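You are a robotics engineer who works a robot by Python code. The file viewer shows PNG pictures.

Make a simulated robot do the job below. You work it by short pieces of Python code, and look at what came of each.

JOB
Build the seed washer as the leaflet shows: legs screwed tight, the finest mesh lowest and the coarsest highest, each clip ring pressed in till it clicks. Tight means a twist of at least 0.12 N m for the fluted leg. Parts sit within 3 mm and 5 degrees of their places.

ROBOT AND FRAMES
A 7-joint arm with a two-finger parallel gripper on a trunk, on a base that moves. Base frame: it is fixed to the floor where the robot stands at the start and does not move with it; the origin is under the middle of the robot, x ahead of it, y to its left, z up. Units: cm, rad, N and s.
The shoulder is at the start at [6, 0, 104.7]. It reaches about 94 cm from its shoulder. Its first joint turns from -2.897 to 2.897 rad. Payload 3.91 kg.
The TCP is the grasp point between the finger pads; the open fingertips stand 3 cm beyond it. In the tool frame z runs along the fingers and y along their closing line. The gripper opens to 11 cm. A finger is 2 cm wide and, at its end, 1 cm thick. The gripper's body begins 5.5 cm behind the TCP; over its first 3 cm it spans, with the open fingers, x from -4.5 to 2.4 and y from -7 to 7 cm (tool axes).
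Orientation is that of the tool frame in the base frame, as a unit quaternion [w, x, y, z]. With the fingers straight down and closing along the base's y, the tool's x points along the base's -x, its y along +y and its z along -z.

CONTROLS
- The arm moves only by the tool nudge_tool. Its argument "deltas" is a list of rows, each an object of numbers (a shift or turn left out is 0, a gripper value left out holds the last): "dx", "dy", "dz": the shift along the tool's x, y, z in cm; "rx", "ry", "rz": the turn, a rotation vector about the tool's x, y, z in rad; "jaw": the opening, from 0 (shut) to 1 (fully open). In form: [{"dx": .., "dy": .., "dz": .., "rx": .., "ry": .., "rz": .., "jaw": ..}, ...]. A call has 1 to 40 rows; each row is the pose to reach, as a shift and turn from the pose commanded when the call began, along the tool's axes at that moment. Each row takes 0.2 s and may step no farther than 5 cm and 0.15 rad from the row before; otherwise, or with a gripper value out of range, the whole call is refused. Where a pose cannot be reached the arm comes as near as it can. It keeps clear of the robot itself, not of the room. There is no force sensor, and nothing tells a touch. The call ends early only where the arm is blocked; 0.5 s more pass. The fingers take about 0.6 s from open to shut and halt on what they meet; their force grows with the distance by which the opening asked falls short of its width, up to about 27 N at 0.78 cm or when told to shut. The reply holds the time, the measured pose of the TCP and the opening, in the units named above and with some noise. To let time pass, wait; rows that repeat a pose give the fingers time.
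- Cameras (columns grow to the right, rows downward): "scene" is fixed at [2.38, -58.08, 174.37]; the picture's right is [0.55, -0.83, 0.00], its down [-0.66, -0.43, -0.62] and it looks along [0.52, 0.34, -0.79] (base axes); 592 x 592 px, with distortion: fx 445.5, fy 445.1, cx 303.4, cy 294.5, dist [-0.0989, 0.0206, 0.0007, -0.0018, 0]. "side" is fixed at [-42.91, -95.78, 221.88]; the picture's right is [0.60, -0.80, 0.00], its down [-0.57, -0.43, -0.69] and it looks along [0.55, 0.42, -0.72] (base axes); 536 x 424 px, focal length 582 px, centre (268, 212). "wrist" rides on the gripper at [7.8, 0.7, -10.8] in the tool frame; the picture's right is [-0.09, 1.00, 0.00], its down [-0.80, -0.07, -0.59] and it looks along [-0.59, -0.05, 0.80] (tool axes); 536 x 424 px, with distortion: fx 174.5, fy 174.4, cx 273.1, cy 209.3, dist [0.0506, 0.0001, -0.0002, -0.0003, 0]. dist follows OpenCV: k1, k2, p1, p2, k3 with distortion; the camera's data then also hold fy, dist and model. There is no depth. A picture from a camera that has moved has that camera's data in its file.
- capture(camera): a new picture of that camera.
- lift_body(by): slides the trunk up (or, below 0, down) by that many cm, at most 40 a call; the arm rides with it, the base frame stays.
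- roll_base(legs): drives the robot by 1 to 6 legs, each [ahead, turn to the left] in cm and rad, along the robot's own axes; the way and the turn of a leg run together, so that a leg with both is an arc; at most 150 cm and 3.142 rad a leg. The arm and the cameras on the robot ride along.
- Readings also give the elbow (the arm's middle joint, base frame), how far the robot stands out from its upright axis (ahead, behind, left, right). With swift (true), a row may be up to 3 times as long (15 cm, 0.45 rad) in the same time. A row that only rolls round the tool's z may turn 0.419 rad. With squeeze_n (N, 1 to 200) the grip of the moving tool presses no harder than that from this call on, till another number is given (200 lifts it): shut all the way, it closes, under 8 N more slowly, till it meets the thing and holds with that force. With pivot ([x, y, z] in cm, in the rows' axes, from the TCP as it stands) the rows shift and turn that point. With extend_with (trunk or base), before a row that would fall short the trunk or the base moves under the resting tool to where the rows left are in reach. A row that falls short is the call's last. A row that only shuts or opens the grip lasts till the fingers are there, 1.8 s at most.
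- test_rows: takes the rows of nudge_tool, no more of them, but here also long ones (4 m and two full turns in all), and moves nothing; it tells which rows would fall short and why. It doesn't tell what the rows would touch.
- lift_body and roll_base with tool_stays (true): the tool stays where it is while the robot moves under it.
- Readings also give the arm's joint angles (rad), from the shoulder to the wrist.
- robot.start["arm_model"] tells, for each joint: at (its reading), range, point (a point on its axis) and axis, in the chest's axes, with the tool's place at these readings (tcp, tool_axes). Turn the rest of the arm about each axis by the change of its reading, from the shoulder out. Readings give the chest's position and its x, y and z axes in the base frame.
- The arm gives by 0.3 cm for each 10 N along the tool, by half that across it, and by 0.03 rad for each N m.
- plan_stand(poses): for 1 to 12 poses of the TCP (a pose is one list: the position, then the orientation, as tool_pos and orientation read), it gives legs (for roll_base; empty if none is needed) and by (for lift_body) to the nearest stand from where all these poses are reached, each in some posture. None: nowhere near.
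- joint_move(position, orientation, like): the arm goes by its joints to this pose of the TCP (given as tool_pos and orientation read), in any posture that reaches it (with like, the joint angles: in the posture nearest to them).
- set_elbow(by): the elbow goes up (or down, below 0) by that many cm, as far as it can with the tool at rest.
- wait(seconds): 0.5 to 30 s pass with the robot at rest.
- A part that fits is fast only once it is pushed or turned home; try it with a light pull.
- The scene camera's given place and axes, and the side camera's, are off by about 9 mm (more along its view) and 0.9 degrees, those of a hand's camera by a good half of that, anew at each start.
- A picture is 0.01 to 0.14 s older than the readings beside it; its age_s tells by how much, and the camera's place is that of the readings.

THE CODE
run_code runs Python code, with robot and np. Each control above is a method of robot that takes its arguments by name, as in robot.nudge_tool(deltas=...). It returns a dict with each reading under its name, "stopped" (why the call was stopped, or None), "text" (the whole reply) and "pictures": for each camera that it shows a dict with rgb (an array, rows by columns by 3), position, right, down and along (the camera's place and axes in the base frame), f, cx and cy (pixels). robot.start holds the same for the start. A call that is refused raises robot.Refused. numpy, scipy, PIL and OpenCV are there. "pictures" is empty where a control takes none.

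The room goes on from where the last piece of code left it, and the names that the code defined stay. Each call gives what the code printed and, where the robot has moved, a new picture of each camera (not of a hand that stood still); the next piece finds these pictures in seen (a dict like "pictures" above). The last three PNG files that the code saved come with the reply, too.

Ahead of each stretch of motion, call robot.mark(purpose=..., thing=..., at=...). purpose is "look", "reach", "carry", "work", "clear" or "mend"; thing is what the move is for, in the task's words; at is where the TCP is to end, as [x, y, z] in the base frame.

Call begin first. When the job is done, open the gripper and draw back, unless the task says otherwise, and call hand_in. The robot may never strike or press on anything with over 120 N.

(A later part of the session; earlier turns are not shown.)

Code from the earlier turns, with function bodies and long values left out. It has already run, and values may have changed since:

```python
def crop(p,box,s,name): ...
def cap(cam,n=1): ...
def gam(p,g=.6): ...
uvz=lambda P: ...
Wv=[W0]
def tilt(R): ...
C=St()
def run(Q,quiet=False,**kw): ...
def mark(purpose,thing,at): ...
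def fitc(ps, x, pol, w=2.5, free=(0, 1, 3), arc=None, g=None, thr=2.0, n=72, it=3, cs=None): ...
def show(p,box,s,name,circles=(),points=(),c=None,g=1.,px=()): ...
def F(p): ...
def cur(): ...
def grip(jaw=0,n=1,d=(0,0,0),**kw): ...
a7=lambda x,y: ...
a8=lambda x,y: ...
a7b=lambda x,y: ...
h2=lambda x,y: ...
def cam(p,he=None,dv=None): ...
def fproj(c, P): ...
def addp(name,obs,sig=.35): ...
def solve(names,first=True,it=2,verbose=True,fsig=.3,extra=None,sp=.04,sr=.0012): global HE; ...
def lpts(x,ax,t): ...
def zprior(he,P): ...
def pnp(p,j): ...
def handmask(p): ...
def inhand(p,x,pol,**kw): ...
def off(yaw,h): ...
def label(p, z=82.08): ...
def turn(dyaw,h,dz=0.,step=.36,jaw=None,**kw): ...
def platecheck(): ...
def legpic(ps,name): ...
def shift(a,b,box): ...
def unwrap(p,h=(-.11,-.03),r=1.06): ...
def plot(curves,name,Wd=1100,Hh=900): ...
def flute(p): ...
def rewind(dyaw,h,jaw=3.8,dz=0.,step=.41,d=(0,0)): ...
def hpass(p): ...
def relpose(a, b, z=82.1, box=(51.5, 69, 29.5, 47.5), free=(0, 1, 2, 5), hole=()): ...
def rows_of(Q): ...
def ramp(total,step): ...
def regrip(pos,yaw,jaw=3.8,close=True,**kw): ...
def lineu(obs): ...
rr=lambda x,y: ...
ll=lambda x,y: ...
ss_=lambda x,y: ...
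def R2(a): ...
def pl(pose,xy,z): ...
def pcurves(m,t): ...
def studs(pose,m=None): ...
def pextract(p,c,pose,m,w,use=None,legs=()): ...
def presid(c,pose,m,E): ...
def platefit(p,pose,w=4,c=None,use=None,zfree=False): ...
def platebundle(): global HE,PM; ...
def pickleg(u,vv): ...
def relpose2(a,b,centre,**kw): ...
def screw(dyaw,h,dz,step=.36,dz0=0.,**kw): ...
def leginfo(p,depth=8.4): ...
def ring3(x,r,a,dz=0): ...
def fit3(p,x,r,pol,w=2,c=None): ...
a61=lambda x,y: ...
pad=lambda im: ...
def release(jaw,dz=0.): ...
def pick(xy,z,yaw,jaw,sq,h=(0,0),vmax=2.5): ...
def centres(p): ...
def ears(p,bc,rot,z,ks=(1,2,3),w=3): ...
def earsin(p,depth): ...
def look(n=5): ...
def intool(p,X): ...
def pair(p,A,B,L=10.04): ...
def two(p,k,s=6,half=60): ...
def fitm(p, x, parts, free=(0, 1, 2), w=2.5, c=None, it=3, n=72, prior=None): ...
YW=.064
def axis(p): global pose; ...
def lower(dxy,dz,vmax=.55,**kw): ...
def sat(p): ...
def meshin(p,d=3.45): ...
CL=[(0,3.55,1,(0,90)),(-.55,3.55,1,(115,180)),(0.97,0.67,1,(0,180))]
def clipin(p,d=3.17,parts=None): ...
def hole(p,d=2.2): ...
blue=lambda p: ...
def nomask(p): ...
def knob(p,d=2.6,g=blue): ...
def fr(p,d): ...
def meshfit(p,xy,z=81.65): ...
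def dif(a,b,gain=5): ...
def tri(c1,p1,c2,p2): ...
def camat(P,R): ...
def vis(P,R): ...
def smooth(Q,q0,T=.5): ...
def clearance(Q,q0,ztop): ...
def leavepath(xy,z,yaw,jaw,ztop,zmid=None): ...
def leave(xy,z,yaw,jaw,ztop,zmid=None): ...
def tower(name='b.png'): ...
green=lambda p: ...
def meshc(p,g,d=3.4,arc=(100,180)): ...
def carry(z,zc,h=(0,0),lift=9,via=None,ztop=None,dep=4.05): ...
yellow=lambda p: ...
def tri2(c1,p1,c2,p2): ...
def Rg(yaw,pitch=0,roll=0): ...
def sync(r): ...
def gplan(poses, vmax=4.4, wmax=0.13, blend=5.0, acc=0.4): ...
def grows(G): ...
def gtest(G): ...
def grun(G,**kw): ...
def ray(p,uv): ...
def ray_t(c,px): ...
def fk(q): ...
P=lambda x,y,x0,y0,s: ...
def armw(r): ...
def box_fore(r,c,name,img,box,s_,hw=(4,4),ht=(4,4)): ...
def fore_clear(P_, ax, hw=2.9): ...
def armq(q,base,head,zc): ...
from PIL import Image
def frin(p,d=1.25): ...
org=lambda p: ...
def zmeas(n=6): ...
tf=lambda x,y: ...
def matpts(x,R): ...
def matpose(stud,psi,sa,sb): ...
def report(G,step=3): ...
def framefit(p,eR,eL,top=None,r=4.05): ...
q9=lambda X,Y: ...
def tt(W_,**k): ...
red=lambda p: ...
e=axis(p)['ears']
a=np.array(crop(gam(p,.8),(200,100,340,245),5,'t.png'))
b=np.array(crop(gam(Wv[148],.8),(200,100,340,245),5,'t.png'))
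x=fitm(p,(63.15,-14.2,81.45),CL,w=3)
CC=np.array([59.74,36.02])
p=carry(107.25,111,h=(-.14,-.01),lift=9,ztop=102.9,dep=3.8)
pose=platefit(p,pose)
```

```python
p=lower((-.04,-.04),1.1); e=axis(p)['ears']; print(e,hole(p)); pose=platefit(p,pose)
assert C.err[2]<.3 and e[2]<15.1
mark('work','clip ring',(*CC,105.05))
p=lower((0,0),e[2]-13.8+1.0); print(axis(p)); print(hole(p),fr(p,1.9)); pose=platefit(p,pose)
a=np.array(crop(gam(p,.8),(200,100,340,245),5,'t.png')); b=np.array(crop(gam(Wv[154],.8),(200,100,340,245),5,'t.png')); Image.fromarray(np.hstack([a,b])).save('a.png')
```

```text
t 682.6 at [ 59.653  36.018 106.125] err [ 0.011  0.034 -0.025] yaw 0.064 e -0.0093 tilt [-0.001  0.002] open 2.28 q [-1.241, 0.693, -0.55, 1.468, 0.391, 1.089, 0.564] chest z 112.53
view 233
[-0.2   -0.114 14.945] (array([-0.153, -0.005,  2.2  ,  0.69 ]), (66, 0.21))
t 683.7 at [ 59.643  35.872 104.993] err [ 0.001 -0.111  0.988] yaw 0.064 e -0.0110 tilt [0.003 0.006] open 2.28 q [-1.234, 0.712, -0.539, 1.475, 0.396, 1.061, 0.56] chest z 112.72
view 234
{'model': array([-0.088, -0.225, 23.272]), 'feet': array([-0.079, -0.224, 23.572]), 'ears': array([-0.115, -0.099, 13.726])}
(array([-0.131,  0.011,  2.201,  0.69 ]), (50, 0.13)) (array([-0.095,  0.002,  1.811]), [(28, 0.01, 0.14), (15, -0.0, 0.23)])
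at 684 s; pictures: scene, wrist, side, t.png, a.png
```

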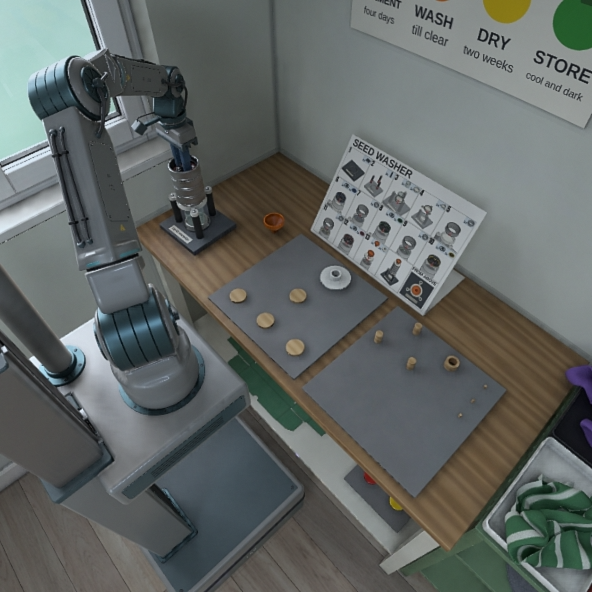

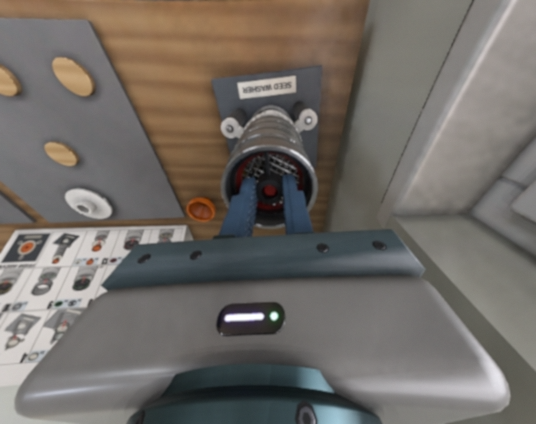

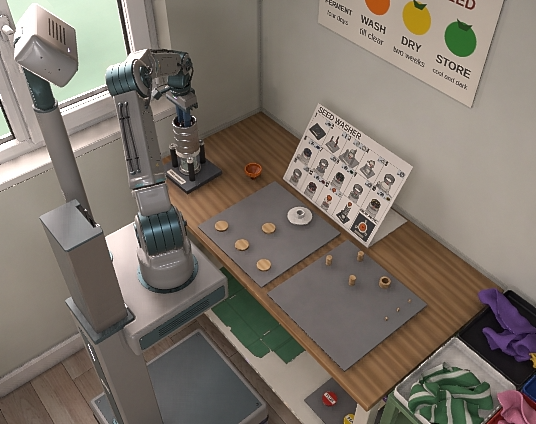

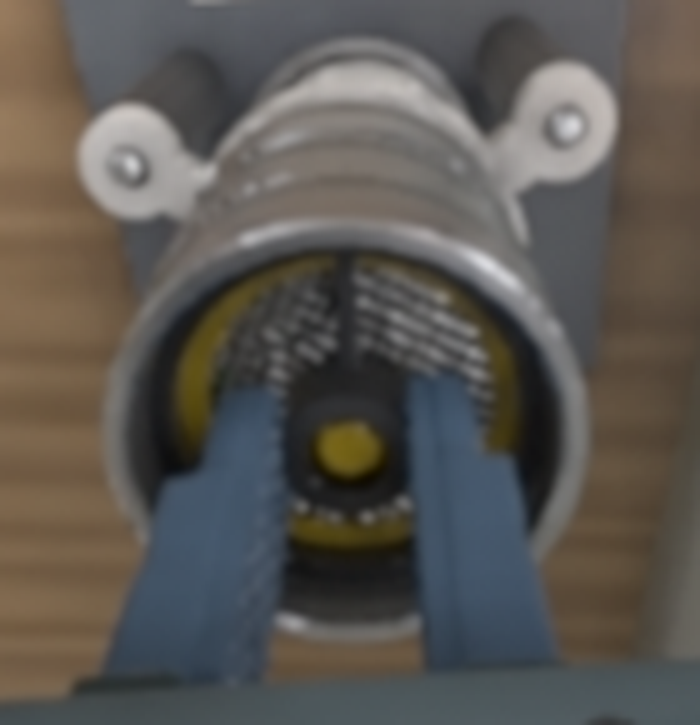

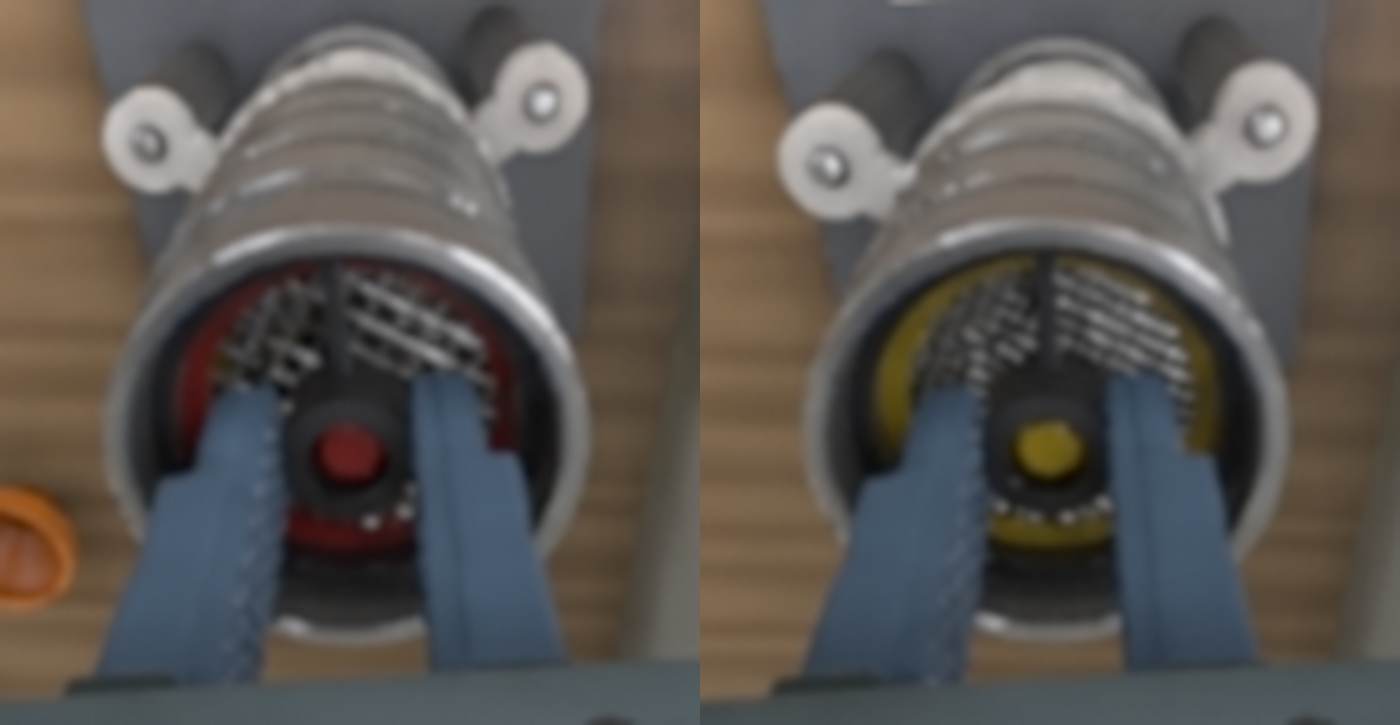

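```python
q=cur(); run([np.r_[q[:2],q[2]+d,q[3:]] for d in (.6,1.1,1.33)])
p=look(12); print(axis(p)['ears'],fr(p,1.85),hole(p)); pose=platefit(p,pose)
a=np.array(crop(gam(p,.8),(200,100,340,245),5,'t.png')); b=np.array(crop(gam(Wv[234],.8),(200,100,340,245),5,'t.png')); Image.fromarray(np.hstack([a,b])).save('a.png')
```

```text
t 684.7 at [ 59.776  35.879 105.374] err [ 0.134 -0.105  0.04 ] yaw 0.064 e -0.0079 tilt [-0.001  0.003] open 2.28 q [-1.232, 0.702, -0.538, 1.478, 0.391, 1.068, 0.56] chest z 112.53
view 235
[-0.102  0.039 13.987] (array([-0.122,  0.012,  1.866]), [(28, -0.02, 0.12), (16, -0.02, 0.3)]) (array([-0.122,  0.015,  2.2  ,  0.69 ]), (52, 0.12))
at 685 s; pictures: scene, wrist, side, t.png, a.png
```

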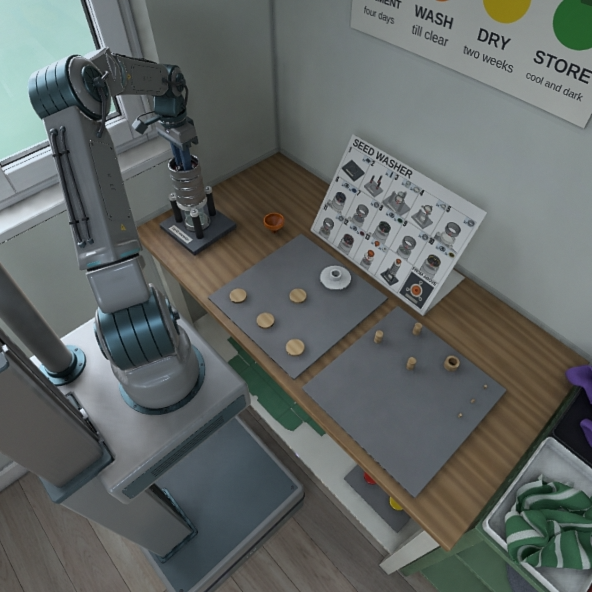

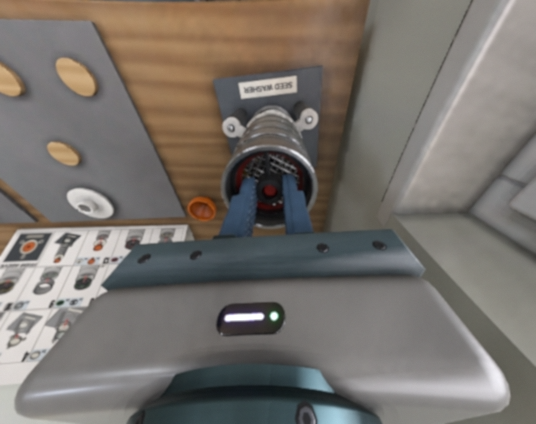

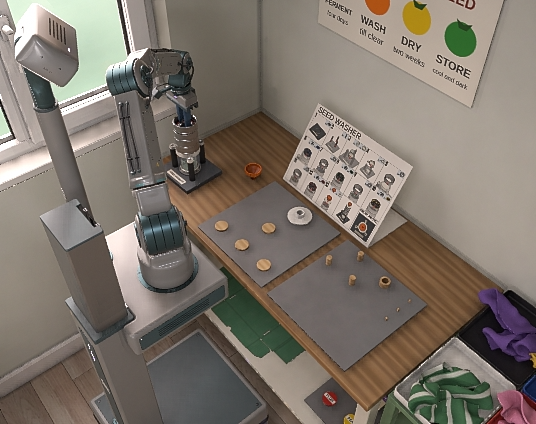

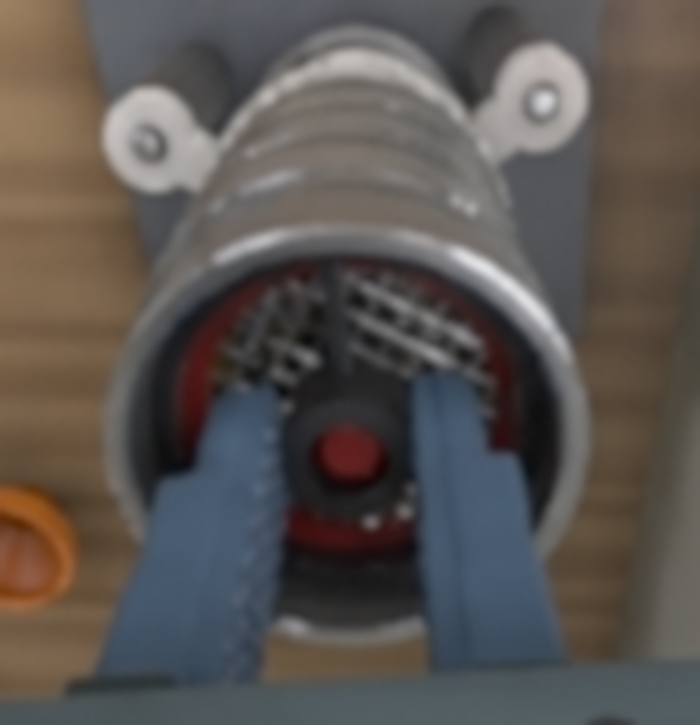

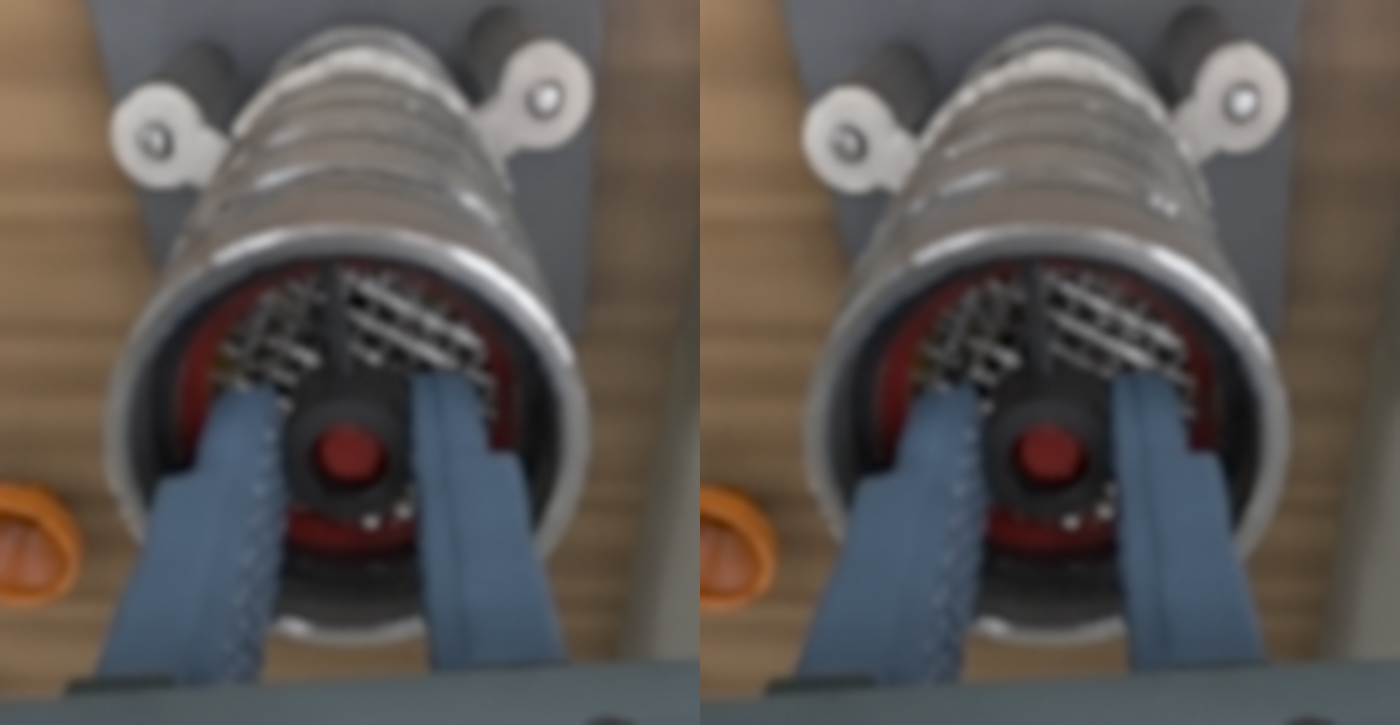

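```python
grip(0,n=2,d=(0,0,-.5),quiet=True); p=look(8); print(axis(p)['ears'],fr(p,1.85))
mark('clear','clip ring',(*CC,112.9)); release(3.2)
mark('reach','lid',(74.9,-6.8,85.2))
p=leave((75.05,-6.8),89,YW,5,102.9)
wh=lambda p:F(p).mean(2)
a=fitc(p,(74.9,-6.8,81.6,4.1),-1,free=(0,1,3),w=4,arc=(0,100)); print('lid',a,fitc.q)
b=fitc([p,Wv[172]][:1],(74.9,-6.8,83.15,.95),1,free=(0,1,3),w=3); print('hole',b,fitc.q)
show(p,(170,70,370,240),5,'b.png',circles=[a,b])
```

```text
view 236
[-0.046 -0.    13.748] (array([-0.101,  0.003,  1.825]), [(28, -0.01, 0.14), (16, -0.0, 0.21)])
tip clearance 2.8
t 689.4 at [74.724 -6.812 89.097] err [-0.326 -0.012  0.097] yaw 0.064 e -0.0087 tilt [0.001 0.004] open 4.94 q [-0.365, 0.834, -0.447, 1.798, 0.574, 0.642, -0.473] chest z 112.55
view 237
lid [74.944 -6.405 81.6    4.125] (28, 0.04)
hole [74.875 -6.379 83.15   1.028] (72, 0.12)
at 689 s; pictures: scene, wrist, side, b.png
```

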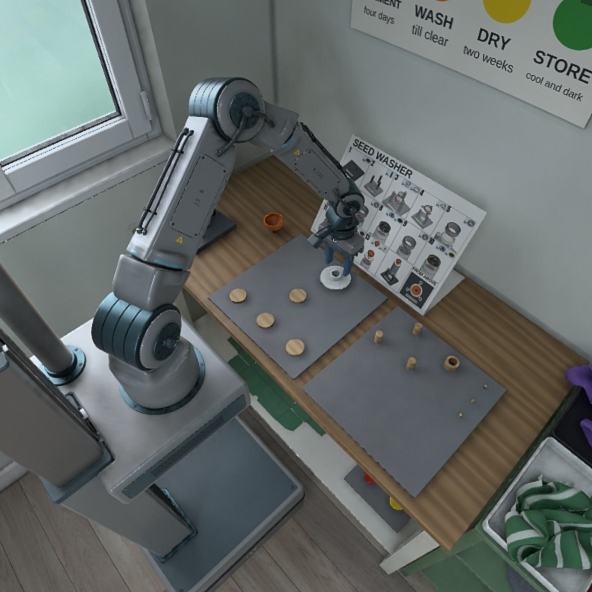

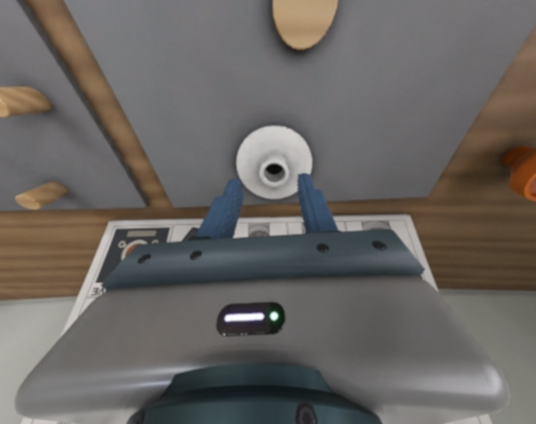

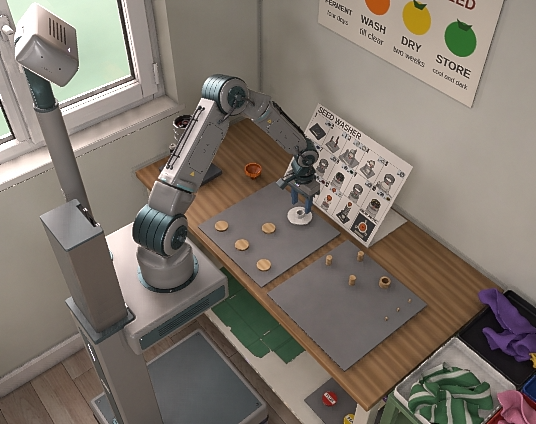

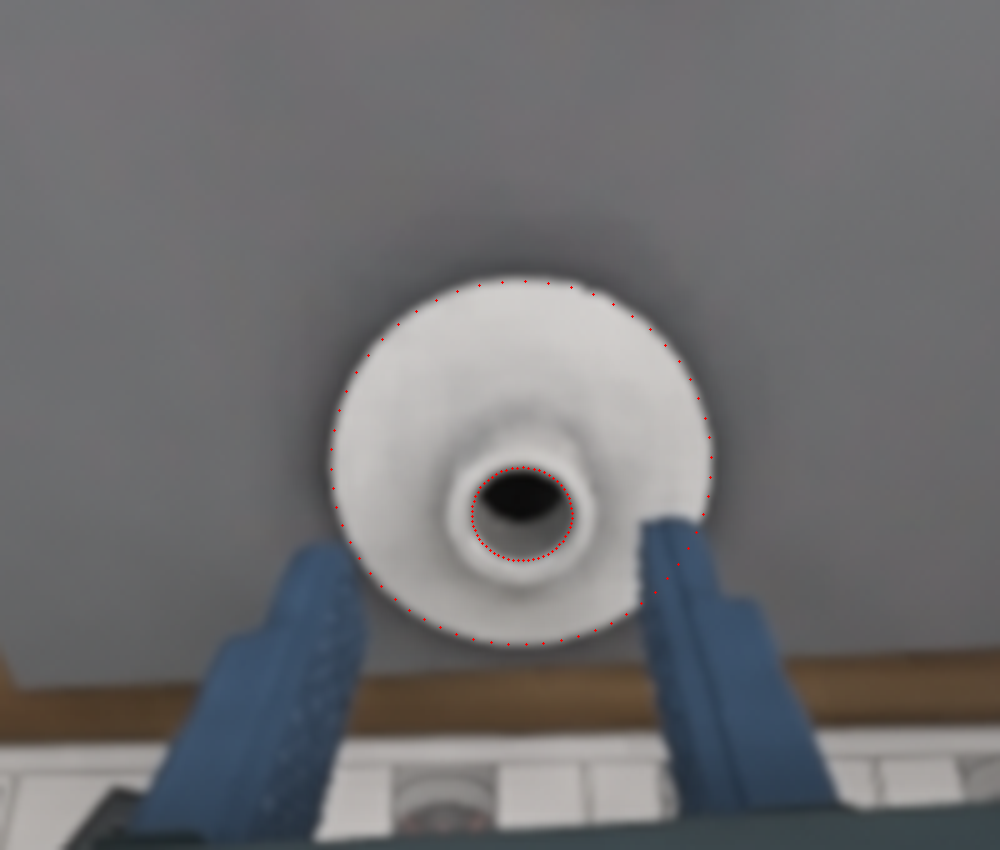

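```python
LID=[(0,4.125,-1,(0,100)),(-.3,4.125,-1,(125,180)),(1.55,1.03,1,(0,180))]
def lidin(p,d=3.4):
    tp=uvz(p['tp']); x=fitm(p,(tp[0],tp[1],tp[2]-d),LID,w=2.5); return intool(p,x).round(3),fitm.q
x=fitm(Wv[237],(74.9,-6.4,81.6),LID,w=2.5); print(x,fitm.q)
p=pick(x[:2]-[.03,0],85.05,YW,4.4,20); print(C.r['opening'],lidin(p),C.m); LZ=C.m[2]
assert 2.6<C.r['opening']<3.2
h=lidin(p)[0][:2]
mark('carry','lid',(*CC,106.8))
p=carry(107.9,111.5,h=h,lift=9,ztop=102.9,dep=4.3)
print(axis(p)); print(lidin(p)); show(p,(150,40,400,260),4,'b.png'); pose=platefit(p,pose)
```

```text
[74.94  -6.393 81.502] [(28, -0.44, 0.44), (22, 0.22, 0.22), (72, -0.07, 0.19)]
t 691.7 at [74.919 -6.547 85.054] err [-0.317 -0.167  0.101] yaw 0.064 e -0.0095 tilt [0.002 0.005] open 2.92 q [-0.335, 0.913, -0.396, 1.775, 0.604, 0.576, -0.487] chest z 112.55
view 238
2.92 (array([-0.057, -0.025,  3.573]), [(20, -0.51, 0.51), (22, 0.16, 0.16), (72, -0.04, 0.12)]) [74.919 -6.547 85.054]
carry clearance 1.57
t 695.2 at [ 59.818  35.879 107.868] err [ 0.137 -0.162 -0.032] yaw 0.064 e -0.0105 tilt [0.001 0.002] open 2.92 q [-1.234, 0.672, -0.548, 1.449, 0.374, 1.121, 0.572] chest z 112.57
view 239
{'model': array([ 0.039, -0.103, 26.167]), 'feet': array([ 0.085, -0.134, 26.482]), 'ears': array([ 0.027, -0.058, 16.582])}
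(array([-0.038, -0.017,  3.541]), [(21, -0.5, 0.5), (22, 0.12, 0.13), (72, -0.08, 0.13)])
at 695 s; pictures: scene, wrist, side, b.png
```

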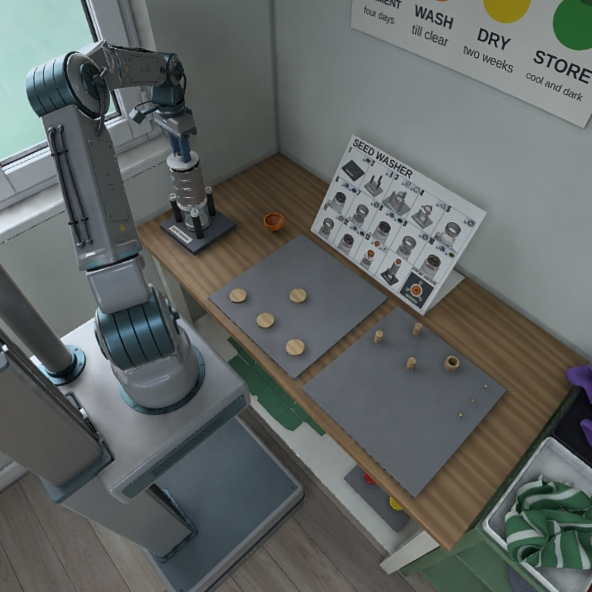

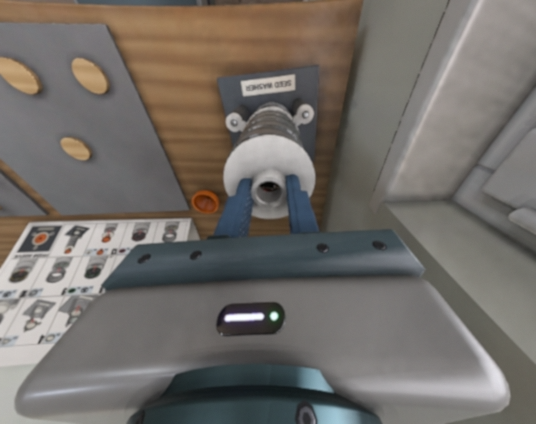

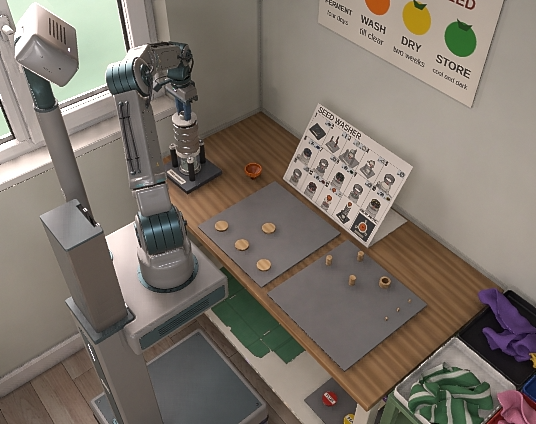

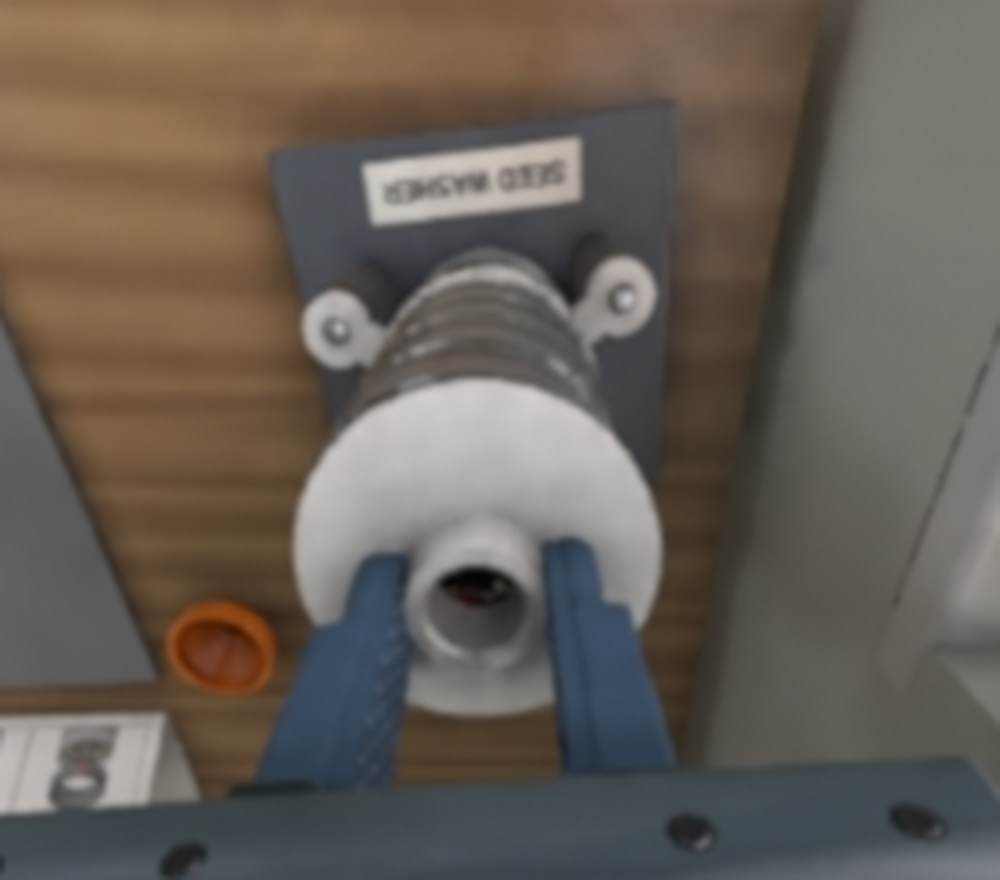

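```python
p=lower((.03,-.03),1.0,vmax=.3); print(axis(p)); print(lidin(p)); pose=platefit(p,pose); show(p,(150,40,400,260),4,'b.png')
s2=cap('scene',10); d2=cap('side',10)
a=np.array(crop(gam(s2,.8),(155,135,225,225),9,'t.png')); b=np.array(crop(gam(d2,.8),(155,100,218,181),10,'t.png')); Image.fromarray(np.hstack([a,b])).save('a.png')
```

```text
t 696.5 at [ 59.736  35.858 107.253] err [ 0.083 -0.152  0.353] yaw 0.064 e -0.0107 tilt [-0.001  0.011] open 2.93 q [-1.23, 0.679, -0.541, 1.459, 0.38, 1.101, 0.567] chest z 112.58
view 240
{'model': array([-0.089, -0.279, 25.54 ]), 'feet': array([-0.08 , -0.276, 25.818]), 'ears': array([-0.063, -0.131, 15.887])}
(array([-0.024, -0.032,  3.483]), [(12, 0.16, 0.36), (22, -0.05, 0.08), (72, 0.14, 0.25)])
at 697 s; pictures: scene, wrist, side, b.png, t.png, a.png
```

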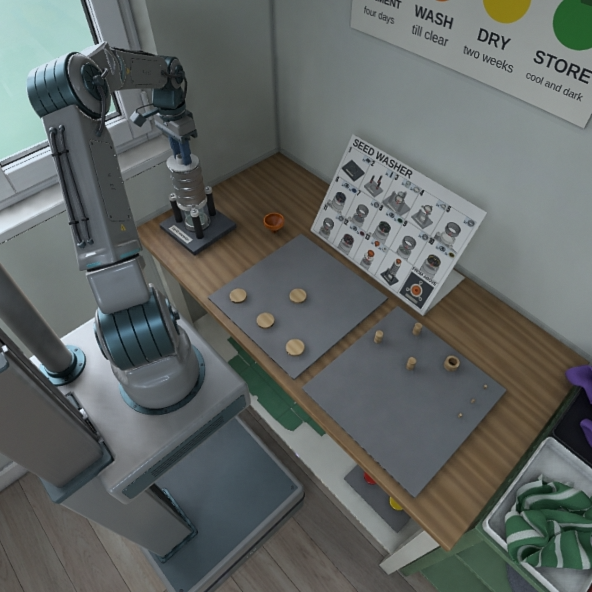

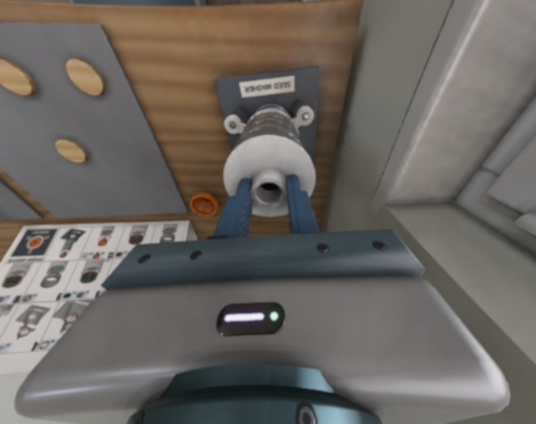

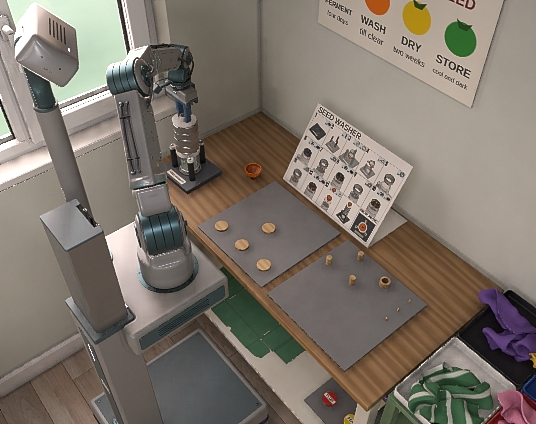

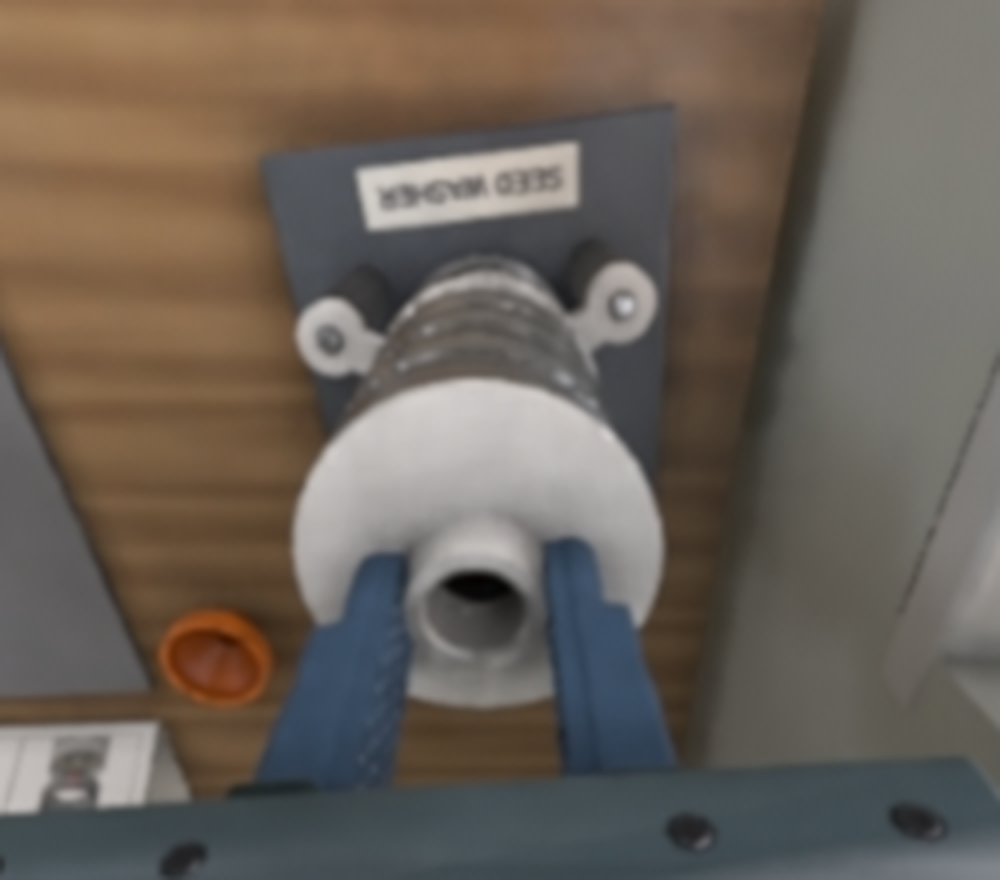

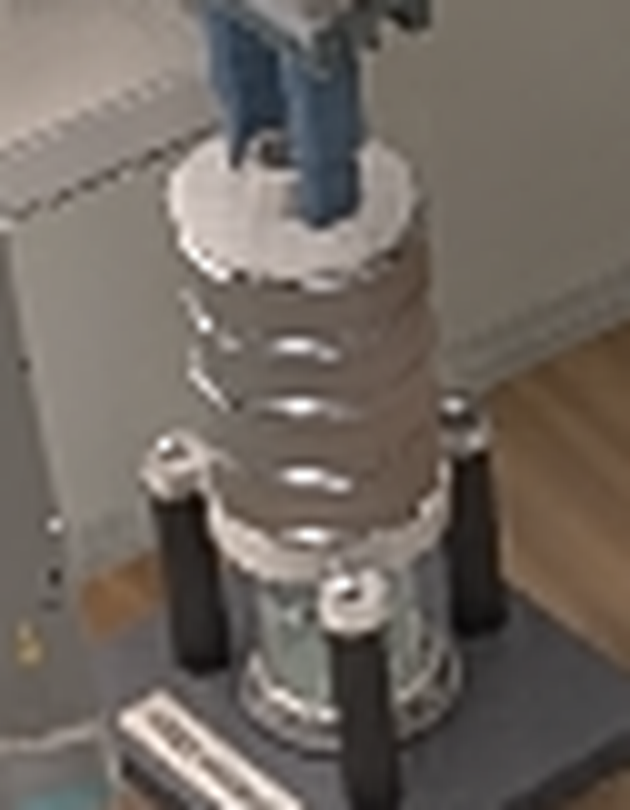

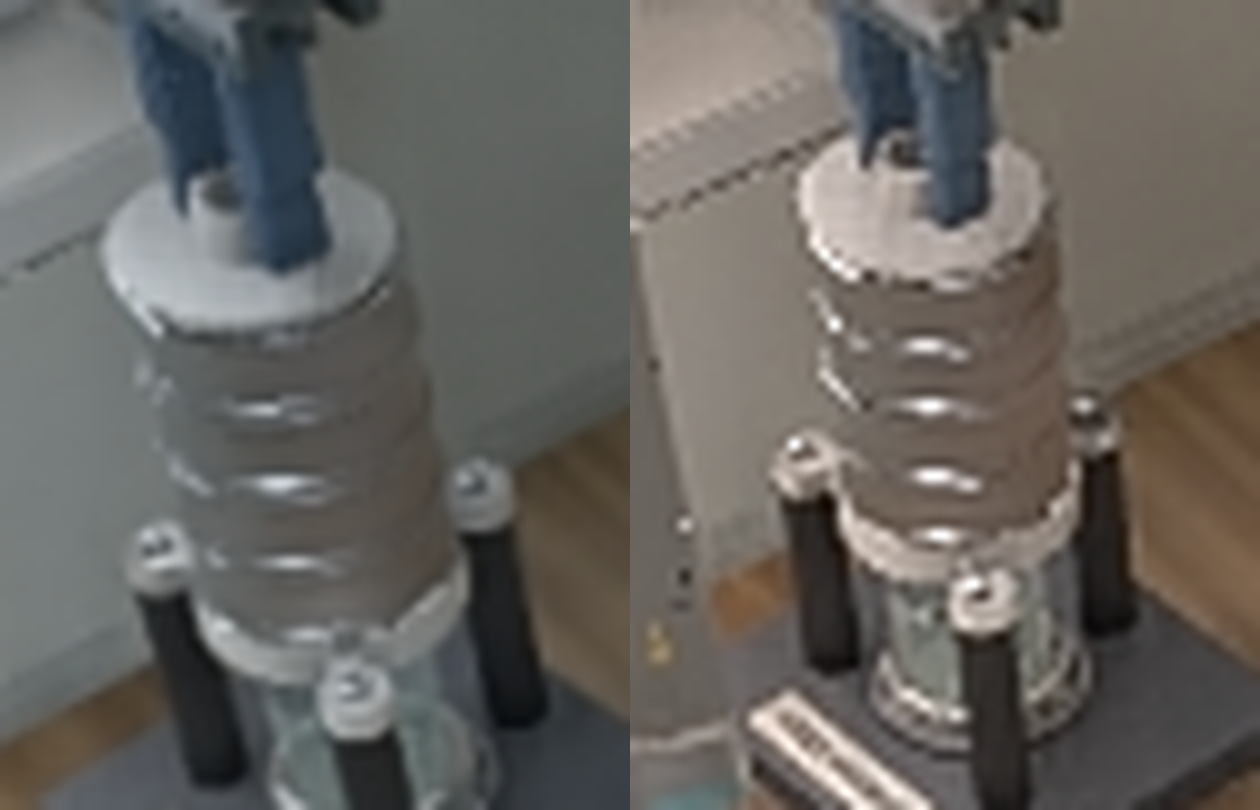

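```python
q=cur(); d=off(YW,(-.11,-.15))
run([np.r_[q[:2],q[2]+.3,q[3:]],np.r_[q[:2]+d[:2],q[2]+.3,q[3:]],np.r_[q[:2]+d[:2],q[2]+.15,q[3:]],np.r_[q[:2]+d[:2],q[2]-.08,q[3:]]])
p=look(12); print(axis(p)); print(lidin(p)); pose=platefit(p,pose); show(p,(150,40,400,260),4,'b.png')
s2=cap('scene',10); d2=cap('side',10)
a=np.array(crop(gam(s2,.8),(155,135,225,225),9,'t.png')); b=np.array(crop(gam(d2,.8),(155,100,218,181),10,'t.png')); Image.fromarray(np.hstack([a,b])).save('a.png')
```

```text
t 697.7 at [ 59.79   35.847 107.048] err [ 0.017 -0.02   0.228] yaw 0.064 e -0.0081 tilt [0.004 0.004] open 2.92 q [-1.246, 0.688, -0.569, 1.459, 0.394, 1.105, 0.555] chest z 112.51
view 241
{'model': array([ 0.141, -0.021, 25.335]), 'feet': array([ 0.17 , -0.042, 25.617]), 'ears': array([ 0.095,  0.044, 15.808])}
(array([-0.021, -0.019,  3.498]), [(21, 0.22, 0.28), (22, -0.06, 0.13), (70, 0.11, 0.19)])
at 698 s; pictures: scene, wrist, side, b.png, t.png, a.png
```

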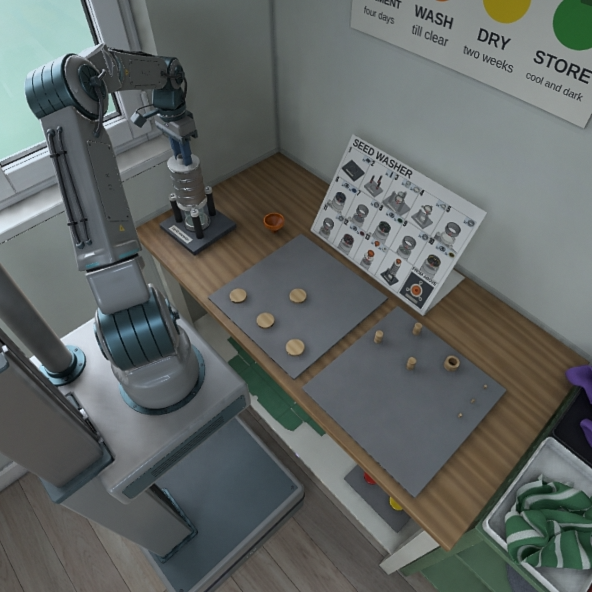

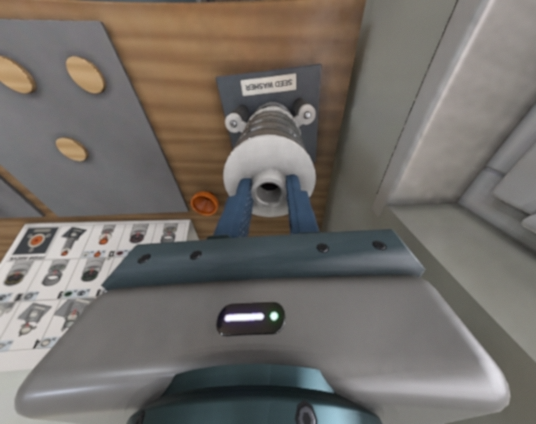

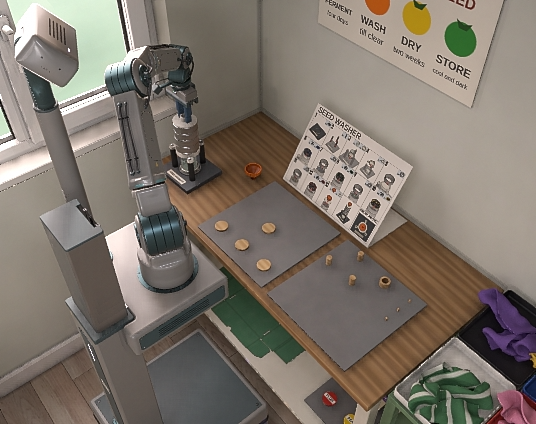

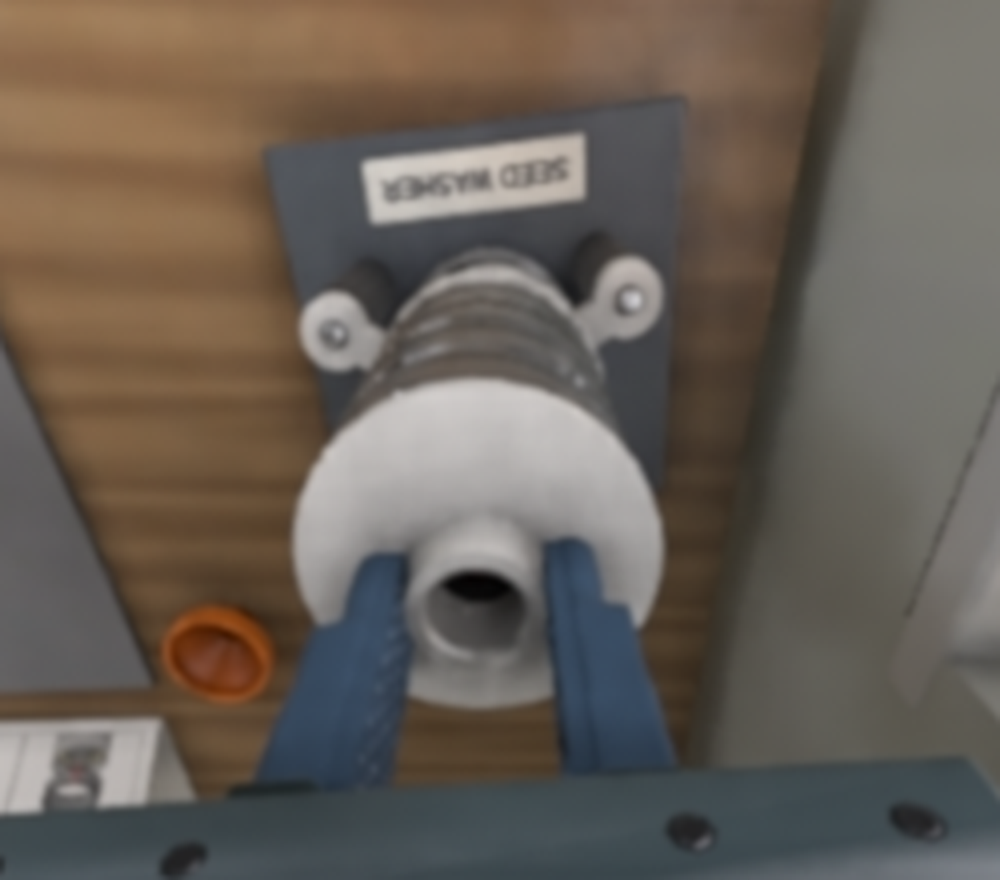

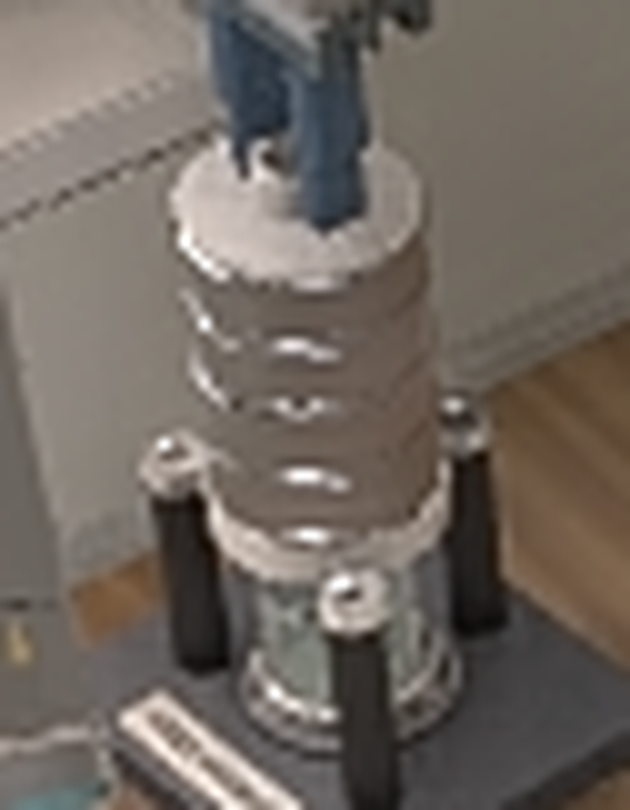

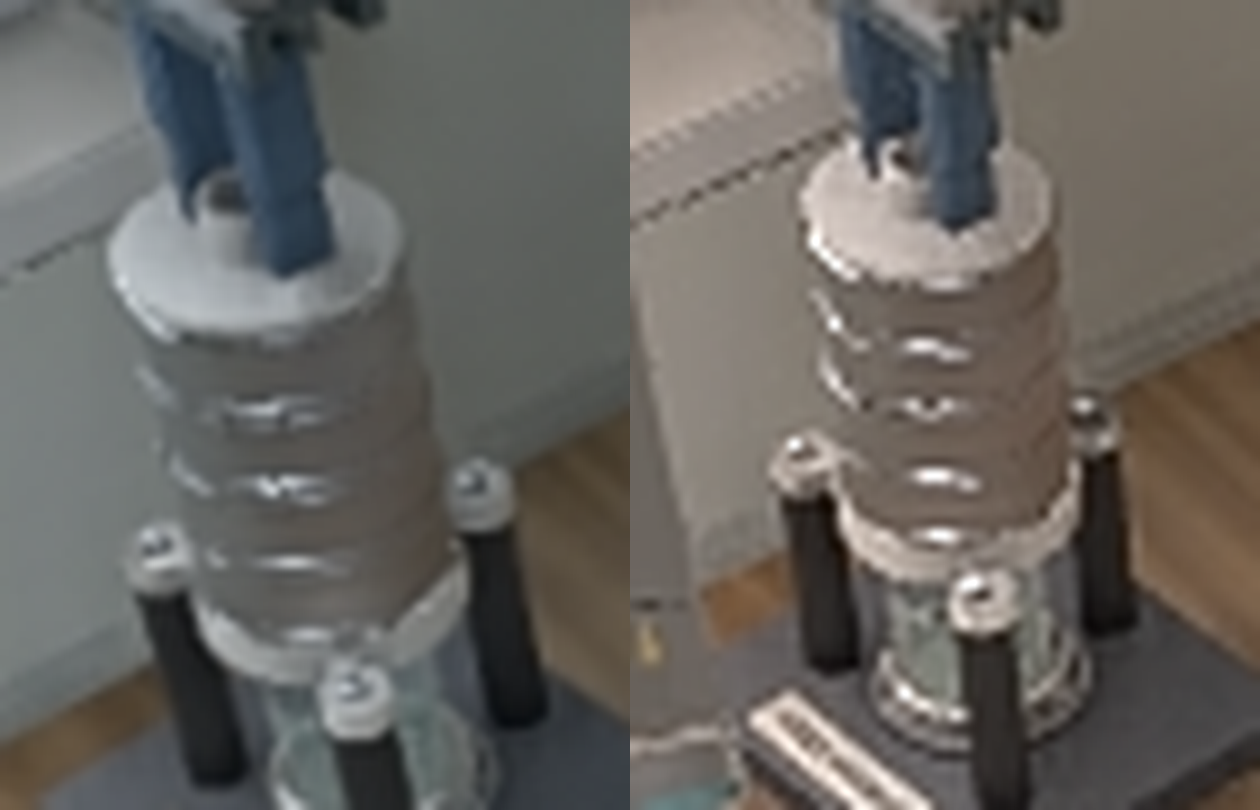

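```python
mark('clear','lid',(*CC,113.3))
e=cur(); e[2]+=.12; e[4]=3.3; e2=e.copy(); e2[4]=4.6
run([e,e,e2])
p=look(14); ax_=axis(p); print(ax_); print(lidin(p)); pose=platefit(p,pose)
def lid3(p,d):
    tp=uvz(p['tp']); x=fitm(p,(tp[0],tp[1],tp[2]-d),LID,w=2.5); y=fit3(p,(x[0],x[1],x[2]-.1,0,0),4.14,-1,w=2); return intool(p,y).round(3),y[3:].round(3),fit3.q
for i,d in ((238,3.55),(239,3.55),(240,3.5),(241,3.5),(242,3.6)): print(i,lid3(Wv[i],d),tilt(Wv[i]['tR']).round(3))
show(p,(150,40,400,260),4,'b.png')
s2=cap('scene',10); d2=cap('side',10)
a=np.array(crop(gam(s2,.8),(155,135,225,225),9,'t.png')); b=np.array(crop(gam(d2,.8),(155,100,218,181),10,'t.png')); Image.fromarray(np.hstack([a,b])).save('a.png')
```

```text
t 698.6 at [ 59.833  35.801 106.956] err [ 0.06  -0.066  0.016] yaw 0.064 e -0.0086 tilt [0.005 0.004] open 4.6 q [-1.248, 0.686, -0.569, 1.463, 0.393, 1.101, 0.557] chest z 112.5
view 242
{'model': array([ 0.15 , -0.009, 25.24 ]), 'feet': array([ 0.177, -0.037, 25.522]), 'ears': array([ 0.103,  0.027, 15.71 ])}
(array([-0.03 , -0.059,  3.632]), [(23, -0.33, 0.33), (22, 0.15, 0.15), (72, -0.18, 0.23)])
238 (array([-0.043, -0.027,  3.561]), array([-0.007, -0.022]), (65, 0.08)) [0.002 0.005]
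239 (array([-0.03 , -0.012,  3.547]), array([-0.018, -0.026]), (66, 0.1)) [0.001 0.002]
240 (array([0.043, 0.001, 3.548]), array([0.004, 0.037]), (66, 0.12)) [-0.001  0.012]
241 (array([ 0.04 , -0.003,  3.55 ]), array([0.001, 0.026]), (66, 0.11)) [0.004 0.004]
242 (array([-0.042, -0.059,  3.719]), array([-0.014, -0.033]), (68, 0.09)) [0.005 0.004]
at 699 s; pictures: scene, wrist, side, b.png, t.png, a.png
```

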